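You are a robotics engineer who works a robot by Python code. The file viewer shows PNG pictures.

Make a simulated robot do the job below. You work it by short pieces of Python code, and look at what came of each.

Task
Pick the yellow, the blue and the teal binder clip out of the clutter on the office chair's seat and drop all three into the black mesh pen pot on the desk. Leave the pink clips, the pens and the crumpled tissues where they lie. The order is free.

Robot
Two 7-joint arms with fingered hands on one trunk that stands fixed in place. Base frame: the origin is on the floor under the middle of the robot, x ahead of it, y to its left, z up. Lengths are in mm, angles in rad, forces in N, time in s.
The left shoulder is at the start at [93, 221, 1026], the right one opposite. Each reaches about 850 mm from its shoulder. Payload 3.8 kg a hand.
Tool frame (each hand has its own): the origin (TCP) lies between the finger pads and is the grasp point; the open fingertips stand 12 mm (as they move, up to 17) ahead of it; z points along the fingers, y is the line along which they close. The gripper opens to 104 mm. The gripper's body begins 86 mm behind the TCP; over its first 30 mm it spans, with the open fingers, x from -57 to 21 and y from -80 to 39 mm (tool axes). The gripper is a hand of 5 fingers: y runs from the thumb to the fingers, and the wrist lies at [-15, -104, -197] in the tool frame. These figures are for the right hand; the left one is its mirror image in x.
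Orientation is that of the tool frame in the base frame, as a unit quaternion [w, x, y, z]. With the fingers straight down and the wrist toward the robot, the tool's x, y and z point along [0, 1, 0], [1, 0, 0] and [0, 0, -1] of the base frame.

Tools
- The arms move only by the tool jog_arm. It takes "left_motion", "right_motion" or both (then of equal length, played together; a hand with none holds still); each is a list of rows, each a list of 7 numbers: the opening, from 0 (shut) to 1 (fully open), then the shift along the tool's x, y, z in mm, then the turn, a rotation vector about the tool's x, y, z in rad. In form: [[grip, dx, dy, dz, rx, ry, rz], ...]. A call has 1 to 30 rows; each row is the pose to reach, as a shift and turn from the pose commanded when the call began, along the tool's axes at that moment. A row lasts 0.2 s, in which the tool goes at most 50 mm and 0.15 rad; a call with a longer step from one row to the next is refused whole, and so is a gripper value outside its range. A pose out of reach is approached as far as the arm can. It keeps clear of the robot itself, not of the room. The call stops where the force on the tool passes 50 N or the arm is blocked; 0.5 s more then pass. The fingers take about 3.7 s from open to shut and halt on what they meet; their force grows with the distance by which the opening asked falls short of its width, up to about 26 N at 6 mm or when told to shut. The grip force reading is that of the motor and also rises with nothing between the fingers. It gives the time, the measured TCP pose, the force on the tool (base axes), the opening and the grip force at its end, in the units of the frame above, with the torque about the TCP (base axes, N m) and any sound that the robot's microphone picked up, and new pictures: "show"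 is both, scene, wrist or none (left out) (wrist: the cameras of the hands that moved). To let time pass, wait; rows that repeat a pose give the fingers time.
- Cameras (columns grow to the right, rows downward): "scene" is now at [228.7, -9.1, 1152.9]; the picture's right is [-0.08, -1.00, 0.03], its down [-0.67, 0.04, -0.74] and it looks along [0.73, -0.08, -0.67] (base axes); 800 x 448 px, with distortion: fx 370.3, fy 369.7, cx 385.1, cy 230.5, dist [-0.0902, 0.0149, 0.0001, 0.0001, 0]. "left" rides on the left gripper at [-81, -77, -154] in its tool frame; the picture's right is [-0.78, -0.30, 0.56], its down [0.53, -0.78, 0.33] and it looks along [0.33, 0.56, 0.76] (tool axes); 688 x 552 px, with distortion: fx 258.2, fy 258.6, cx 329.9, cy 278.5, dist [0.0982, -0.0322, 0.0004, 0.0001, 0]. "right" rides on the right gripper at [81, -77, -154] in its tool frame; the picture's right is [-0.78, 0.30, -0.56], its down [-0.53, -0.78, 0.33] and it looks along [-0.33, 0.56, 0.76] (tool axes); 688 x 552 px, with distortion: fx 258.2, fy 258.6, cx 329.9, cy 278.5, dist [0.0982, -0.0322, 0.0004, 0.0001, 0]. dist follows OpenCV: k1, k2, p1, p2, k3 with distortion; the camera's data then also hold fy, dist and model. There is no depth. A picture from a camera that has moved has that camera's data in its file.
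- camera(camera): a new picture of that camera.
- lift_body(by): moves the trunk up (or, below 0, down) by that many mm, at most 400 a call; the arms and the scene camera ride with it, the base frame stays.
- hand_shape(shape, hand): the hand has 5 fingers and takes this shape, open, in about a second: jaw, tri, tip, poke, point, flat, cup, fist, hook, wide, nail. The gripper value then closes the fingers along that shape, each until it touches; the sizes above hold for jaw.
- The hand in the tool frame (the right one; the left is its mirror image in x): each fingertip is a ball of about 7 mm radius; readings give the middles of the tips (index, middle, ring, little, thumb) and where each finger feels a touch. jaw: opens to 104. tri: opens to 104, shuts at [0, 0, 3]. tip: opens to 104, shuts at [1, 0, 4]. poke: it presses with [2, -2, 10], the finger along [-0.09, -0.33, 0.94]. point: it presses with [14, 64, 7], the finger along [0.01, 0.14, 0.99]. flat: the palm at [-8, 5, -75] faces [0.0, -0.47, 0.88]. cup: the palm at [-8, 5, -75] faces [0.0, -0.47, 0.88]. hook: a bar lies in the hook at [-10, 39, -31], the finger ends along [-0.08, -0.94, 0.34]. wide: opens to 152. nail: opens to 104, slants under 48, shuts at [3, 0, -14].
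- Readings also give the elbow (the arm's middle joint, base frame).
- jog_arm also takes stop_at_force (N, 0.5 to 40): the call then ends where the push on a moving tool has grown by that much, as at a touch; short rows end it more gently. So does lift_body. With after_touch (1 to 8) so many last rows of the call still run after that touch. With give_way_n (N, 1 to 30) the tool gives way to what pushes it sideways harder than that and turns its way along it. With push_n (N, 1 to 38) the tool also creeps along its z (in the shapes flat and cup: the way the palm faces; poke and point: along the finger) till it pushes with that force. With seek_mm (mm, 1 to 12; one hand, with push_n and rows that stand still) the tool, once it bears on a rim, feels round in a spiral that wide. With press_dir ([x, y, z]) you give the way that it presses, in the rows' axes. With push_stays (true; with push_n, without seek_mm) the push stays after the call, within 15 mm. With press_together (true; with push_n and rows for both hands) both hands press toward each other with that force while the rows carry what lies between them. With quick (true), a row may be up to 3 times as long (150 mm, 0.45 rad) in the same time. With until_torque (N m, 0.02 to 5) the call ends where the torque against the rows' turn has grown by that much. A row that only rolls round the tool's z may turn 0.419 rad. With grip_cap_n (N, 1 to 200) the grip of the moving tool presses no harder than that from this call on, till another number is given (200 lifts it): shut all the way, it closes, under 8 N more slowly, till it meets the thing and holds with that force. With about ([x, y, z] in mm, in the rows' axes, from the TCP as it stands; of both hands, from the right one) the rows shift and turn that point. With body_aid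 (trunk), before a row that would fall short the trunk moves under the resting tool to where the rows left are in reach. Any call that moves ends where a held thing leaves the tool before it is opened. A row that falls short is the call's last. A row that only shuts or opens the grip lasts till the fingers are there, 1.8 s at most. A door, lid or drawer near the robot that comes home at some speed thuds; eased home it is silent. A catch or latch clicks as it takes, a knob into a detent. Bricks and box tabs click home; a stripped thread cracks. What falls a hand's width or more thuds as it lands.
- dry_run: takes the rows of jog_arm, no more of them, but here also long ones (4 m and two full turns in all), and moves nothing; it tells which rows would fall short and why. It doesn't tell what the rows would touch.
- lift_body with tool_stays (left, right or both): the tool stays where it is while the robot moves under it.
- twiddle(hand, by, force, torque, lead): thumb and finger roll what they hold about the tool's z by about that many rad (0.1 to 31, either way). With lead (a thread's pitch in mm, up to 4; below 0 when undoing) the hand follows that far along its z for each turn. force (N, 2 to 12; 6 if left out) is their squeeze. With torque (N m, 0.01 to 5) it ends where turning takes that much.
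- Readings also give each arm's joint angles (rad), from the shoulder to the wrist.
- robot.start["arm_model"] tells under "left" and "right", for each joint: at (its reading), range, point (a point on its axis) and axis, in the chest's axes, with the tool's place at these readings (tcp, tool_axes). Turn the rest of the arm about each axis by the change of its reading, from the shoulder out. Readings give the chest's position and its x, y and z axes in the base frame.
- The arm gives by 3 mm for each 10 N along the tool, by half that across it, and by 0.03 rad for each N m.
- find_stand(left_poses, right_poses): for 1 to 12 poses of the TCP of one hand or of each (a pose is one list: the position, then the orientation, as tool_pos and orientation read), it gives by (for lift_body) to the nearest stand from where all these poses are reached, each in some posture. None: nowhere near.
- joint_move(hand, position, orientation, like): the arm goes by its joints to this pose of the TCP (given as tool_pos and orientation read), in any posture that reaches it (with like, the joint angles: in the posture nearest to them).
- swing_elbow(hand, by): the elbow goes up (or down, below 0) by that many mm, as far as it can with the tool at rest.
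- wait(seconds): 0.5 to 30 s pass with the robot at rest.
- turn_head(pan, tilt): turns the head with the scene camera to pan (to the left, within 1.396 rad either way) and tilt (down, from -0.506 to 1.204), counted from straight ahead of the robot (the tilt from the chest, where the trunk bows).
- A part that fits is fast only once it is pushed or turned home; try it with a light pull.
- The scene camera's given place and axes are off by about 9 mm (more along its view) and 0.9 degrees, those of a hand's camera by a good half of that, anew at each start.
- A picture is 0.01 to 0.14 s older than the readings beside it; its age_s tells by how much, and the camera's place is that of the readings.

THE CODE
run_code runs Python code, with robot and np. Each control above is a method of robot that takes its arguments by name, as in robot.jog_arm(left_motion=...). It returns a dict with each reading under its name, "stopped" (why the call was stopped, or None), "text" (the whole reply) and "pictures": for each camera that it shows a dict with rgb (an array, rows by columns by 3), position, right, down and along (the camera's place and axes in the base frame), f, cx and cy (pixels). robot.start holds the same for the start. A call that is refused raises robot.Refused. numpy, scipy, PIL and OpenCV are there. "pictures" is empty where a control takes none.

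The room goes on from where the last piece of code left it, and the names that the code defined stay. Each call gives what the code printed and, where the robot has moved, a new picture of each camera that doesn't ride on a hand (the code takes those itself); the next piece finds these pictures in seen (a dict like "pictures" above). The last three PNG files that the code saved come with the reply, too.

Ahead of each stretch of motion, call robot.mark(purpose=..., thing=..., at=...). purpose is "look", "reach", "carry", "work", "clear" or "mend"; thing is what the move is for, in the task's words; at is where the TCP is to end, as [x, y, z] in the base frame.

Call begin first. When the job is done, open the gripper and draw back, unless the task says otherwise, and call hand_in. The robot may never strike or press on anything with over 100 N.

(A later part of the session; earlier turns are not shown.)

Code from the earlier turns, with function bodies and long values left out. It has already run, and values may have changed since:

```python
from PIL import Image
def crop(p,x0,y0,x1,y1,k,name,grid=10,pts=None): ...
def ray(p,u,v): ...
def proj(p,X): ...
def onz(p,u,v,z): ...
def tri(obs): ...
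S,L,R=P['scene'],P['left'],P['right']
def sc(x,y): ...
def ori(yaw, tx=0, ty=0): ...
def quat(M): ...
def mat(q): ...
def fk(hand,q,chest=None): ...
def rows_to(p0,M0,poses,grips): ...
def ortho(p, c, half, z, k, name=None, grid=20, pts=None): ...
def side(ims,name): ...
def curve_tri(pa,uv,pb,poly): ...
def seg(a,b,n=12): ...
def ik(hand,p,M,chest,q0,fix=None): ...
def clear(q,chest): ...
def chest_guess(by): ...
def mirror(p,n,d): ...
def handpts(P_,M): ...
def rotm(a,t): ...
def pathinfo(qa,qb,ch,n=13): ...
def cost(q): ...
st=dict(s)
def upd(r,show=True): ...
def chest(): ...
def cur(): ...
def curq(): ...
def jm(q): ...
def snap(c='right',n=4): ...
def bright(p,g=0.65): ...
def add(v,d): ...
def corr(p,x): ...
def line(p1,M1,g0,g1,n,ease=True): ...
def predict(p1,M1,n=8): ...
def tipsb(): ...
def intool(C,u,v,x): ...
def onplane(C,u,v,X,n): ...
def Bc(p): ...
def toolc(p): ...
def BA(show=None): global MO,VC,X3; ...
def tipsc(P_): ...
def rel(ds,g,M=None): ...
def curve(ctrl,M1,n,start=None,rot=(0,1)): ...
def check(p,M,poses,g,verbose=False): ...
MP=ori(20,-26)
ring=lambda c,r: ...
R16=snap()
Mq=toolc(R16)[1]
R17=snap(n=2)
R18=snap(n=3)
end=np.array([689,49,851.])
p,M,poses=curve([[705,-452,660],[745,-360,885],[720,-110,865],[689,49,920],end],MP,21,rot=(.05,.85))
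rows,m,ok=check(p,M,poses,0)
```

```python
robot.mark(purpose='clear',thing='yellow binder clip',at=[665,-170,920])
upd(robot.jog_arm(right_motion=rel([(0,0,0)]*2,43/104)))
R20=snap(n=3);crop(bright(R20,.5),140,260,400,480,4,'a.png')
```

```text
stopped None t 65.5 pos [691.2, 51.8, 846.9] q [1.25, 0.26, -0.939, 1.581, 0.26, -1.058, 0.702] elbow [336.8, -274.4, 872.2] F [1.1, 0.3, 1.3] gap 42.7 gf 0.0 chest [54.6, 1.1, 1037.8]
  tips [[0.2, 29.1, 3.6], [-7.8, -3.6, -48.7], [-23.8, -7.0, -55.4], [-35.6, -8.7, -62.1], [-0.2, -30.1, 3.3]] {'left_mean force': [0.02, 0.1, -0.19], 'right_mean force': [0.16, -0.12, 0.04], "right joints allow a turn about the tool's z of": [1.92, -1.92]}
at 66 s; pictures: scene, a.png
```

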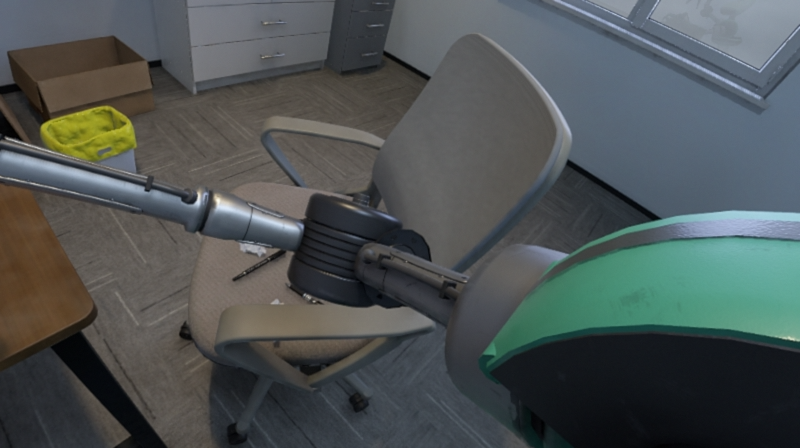

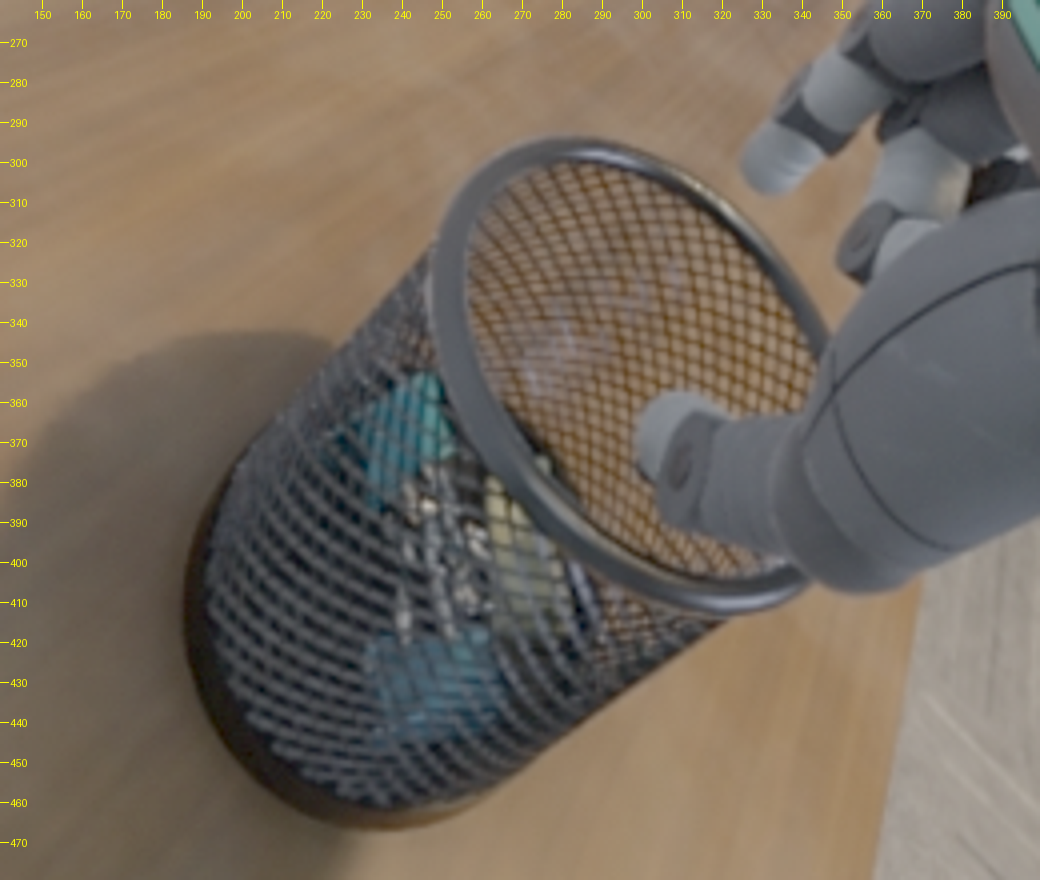

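```python
p,M,poses=curve([[690,51,910],[700,-70,880],[690,-220,930]],ori(0,-10),13,rot=(.25,1))
g=[43/104 if X[1]>-10 else 1 for X,_ in poses]
print([(X.round(),round(a,2)) for (X,_),a in zip(poses,g)])
rows,m,ok=check(p,M,poses,g)
if ok and m[0]>100:
    robot.mark(purpose='clear',thing='black mesh pen pot',at=[690,-220,930])
    upd(robot.jog_arm(right_motion=rows))
    R21=snap(n=3);L21=snap('left',4)
    crop(bright(L21,.5),310,260,400,350,8,'a.png')
    side([ortho(c,(620,-470),220,470,1.8,grid=40) for c in (VC['R1'],corr(R21,MO['r']))],'b.png')
    side([Image.fromarray(L['rgb']),Image.fromarray(L21['rgb'])],'c.png')
```

```text
[(array([690.,  51., 854.]), 0.41), (array([691.,  45., 868.]), 0.41), (array([692.,  27., 881.]), 0.41), (array([693.,  -3., 889.]), 0.41), (array([694., -33., 894.]), 1), (array([694., -63., 898.]), 1), (array([694., -93., 902.]), 1), (array([ 694., -123.,  906.]), 1), (array([ 693., -153.,  912.]), 1), (array([ 692., -183.,  919.]), 1), (array([ 691., -203.,  925.]), 1), (array([ 690., -216.,  929.]), 1), (array([ 690., -220.,  930.]), 1)]
clear [169. 242. 474. 311. 125.   5.] step 30.0 0.061 every row is in reach
stopped None t 68.5 pos [688.6, -220.7, 931.4] q [1.374, 0.658, -0.634, 1.639, 0.684, -1.485, 0.536] elbow [316.7, -386.2, 936.0] F [-1.2, -0.3, -0.5] gap 97.8 gf 0.1 chest [54.9, 1.0, 1037.3]
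  tips [[0.0, 58.2, 2.7], [-7.8, -3.6, -48.7], [-23.8, -7.0, -55.4], [-35.6, -8.7, -62.1], [0.3, -59.8, 1.8]] {"right joints allow a turn about the tool's z of": [1.047, -1.745]}
at 69 s; pictures: scene, a.png, b.png, c.png
```

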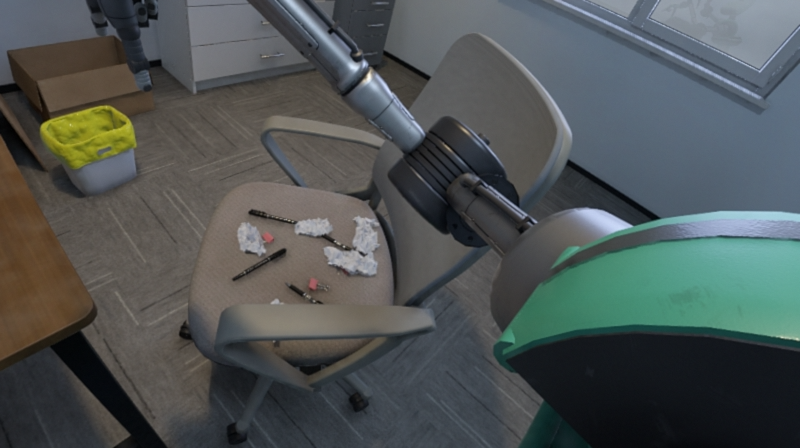

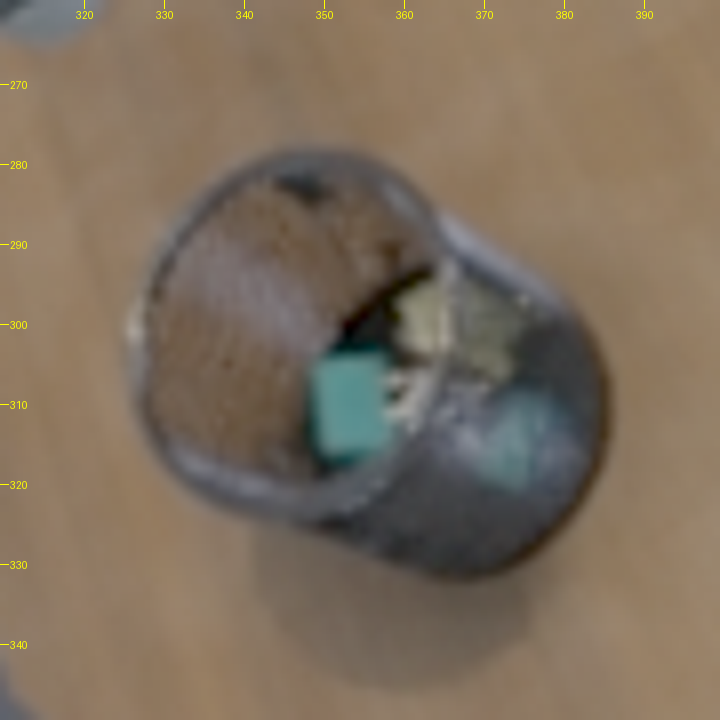

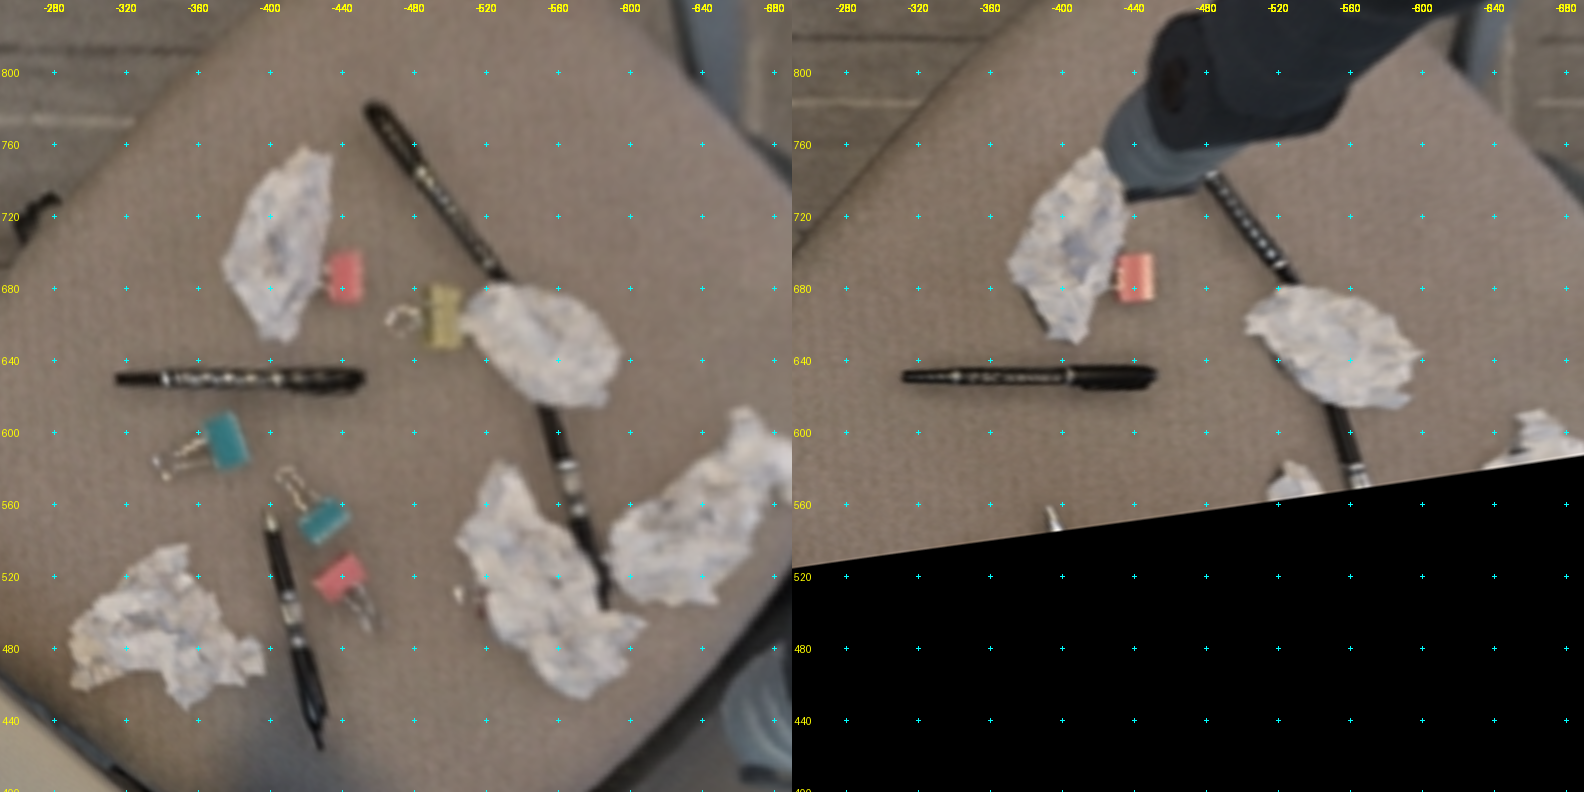

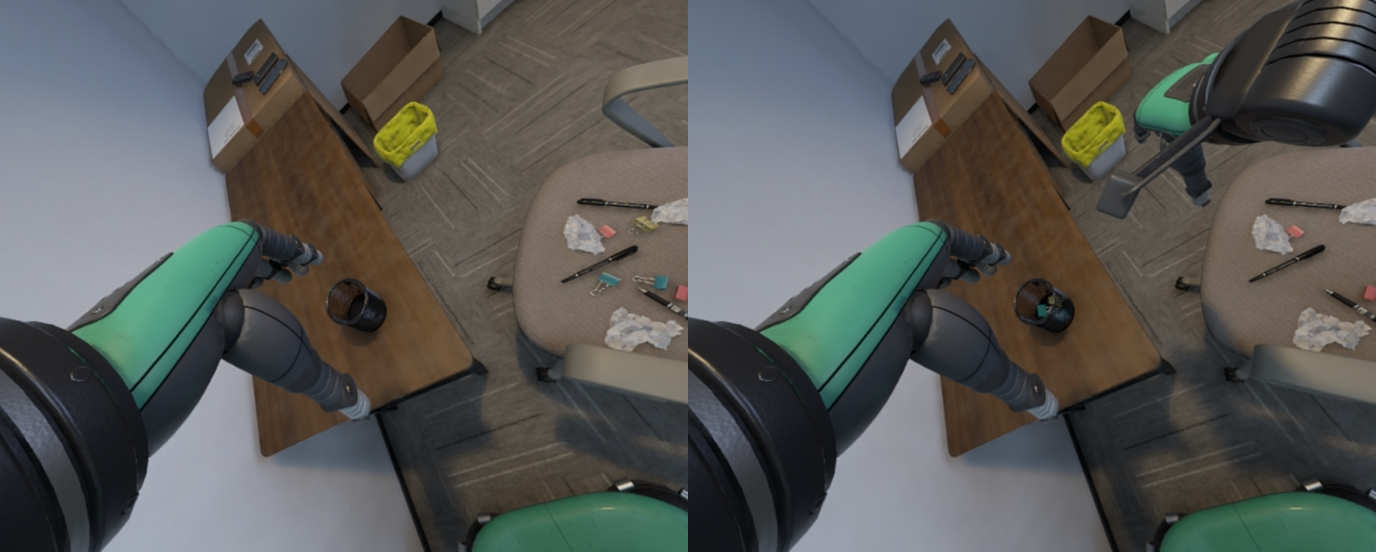

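Request:
hand_in()

```text
Handed in.
```

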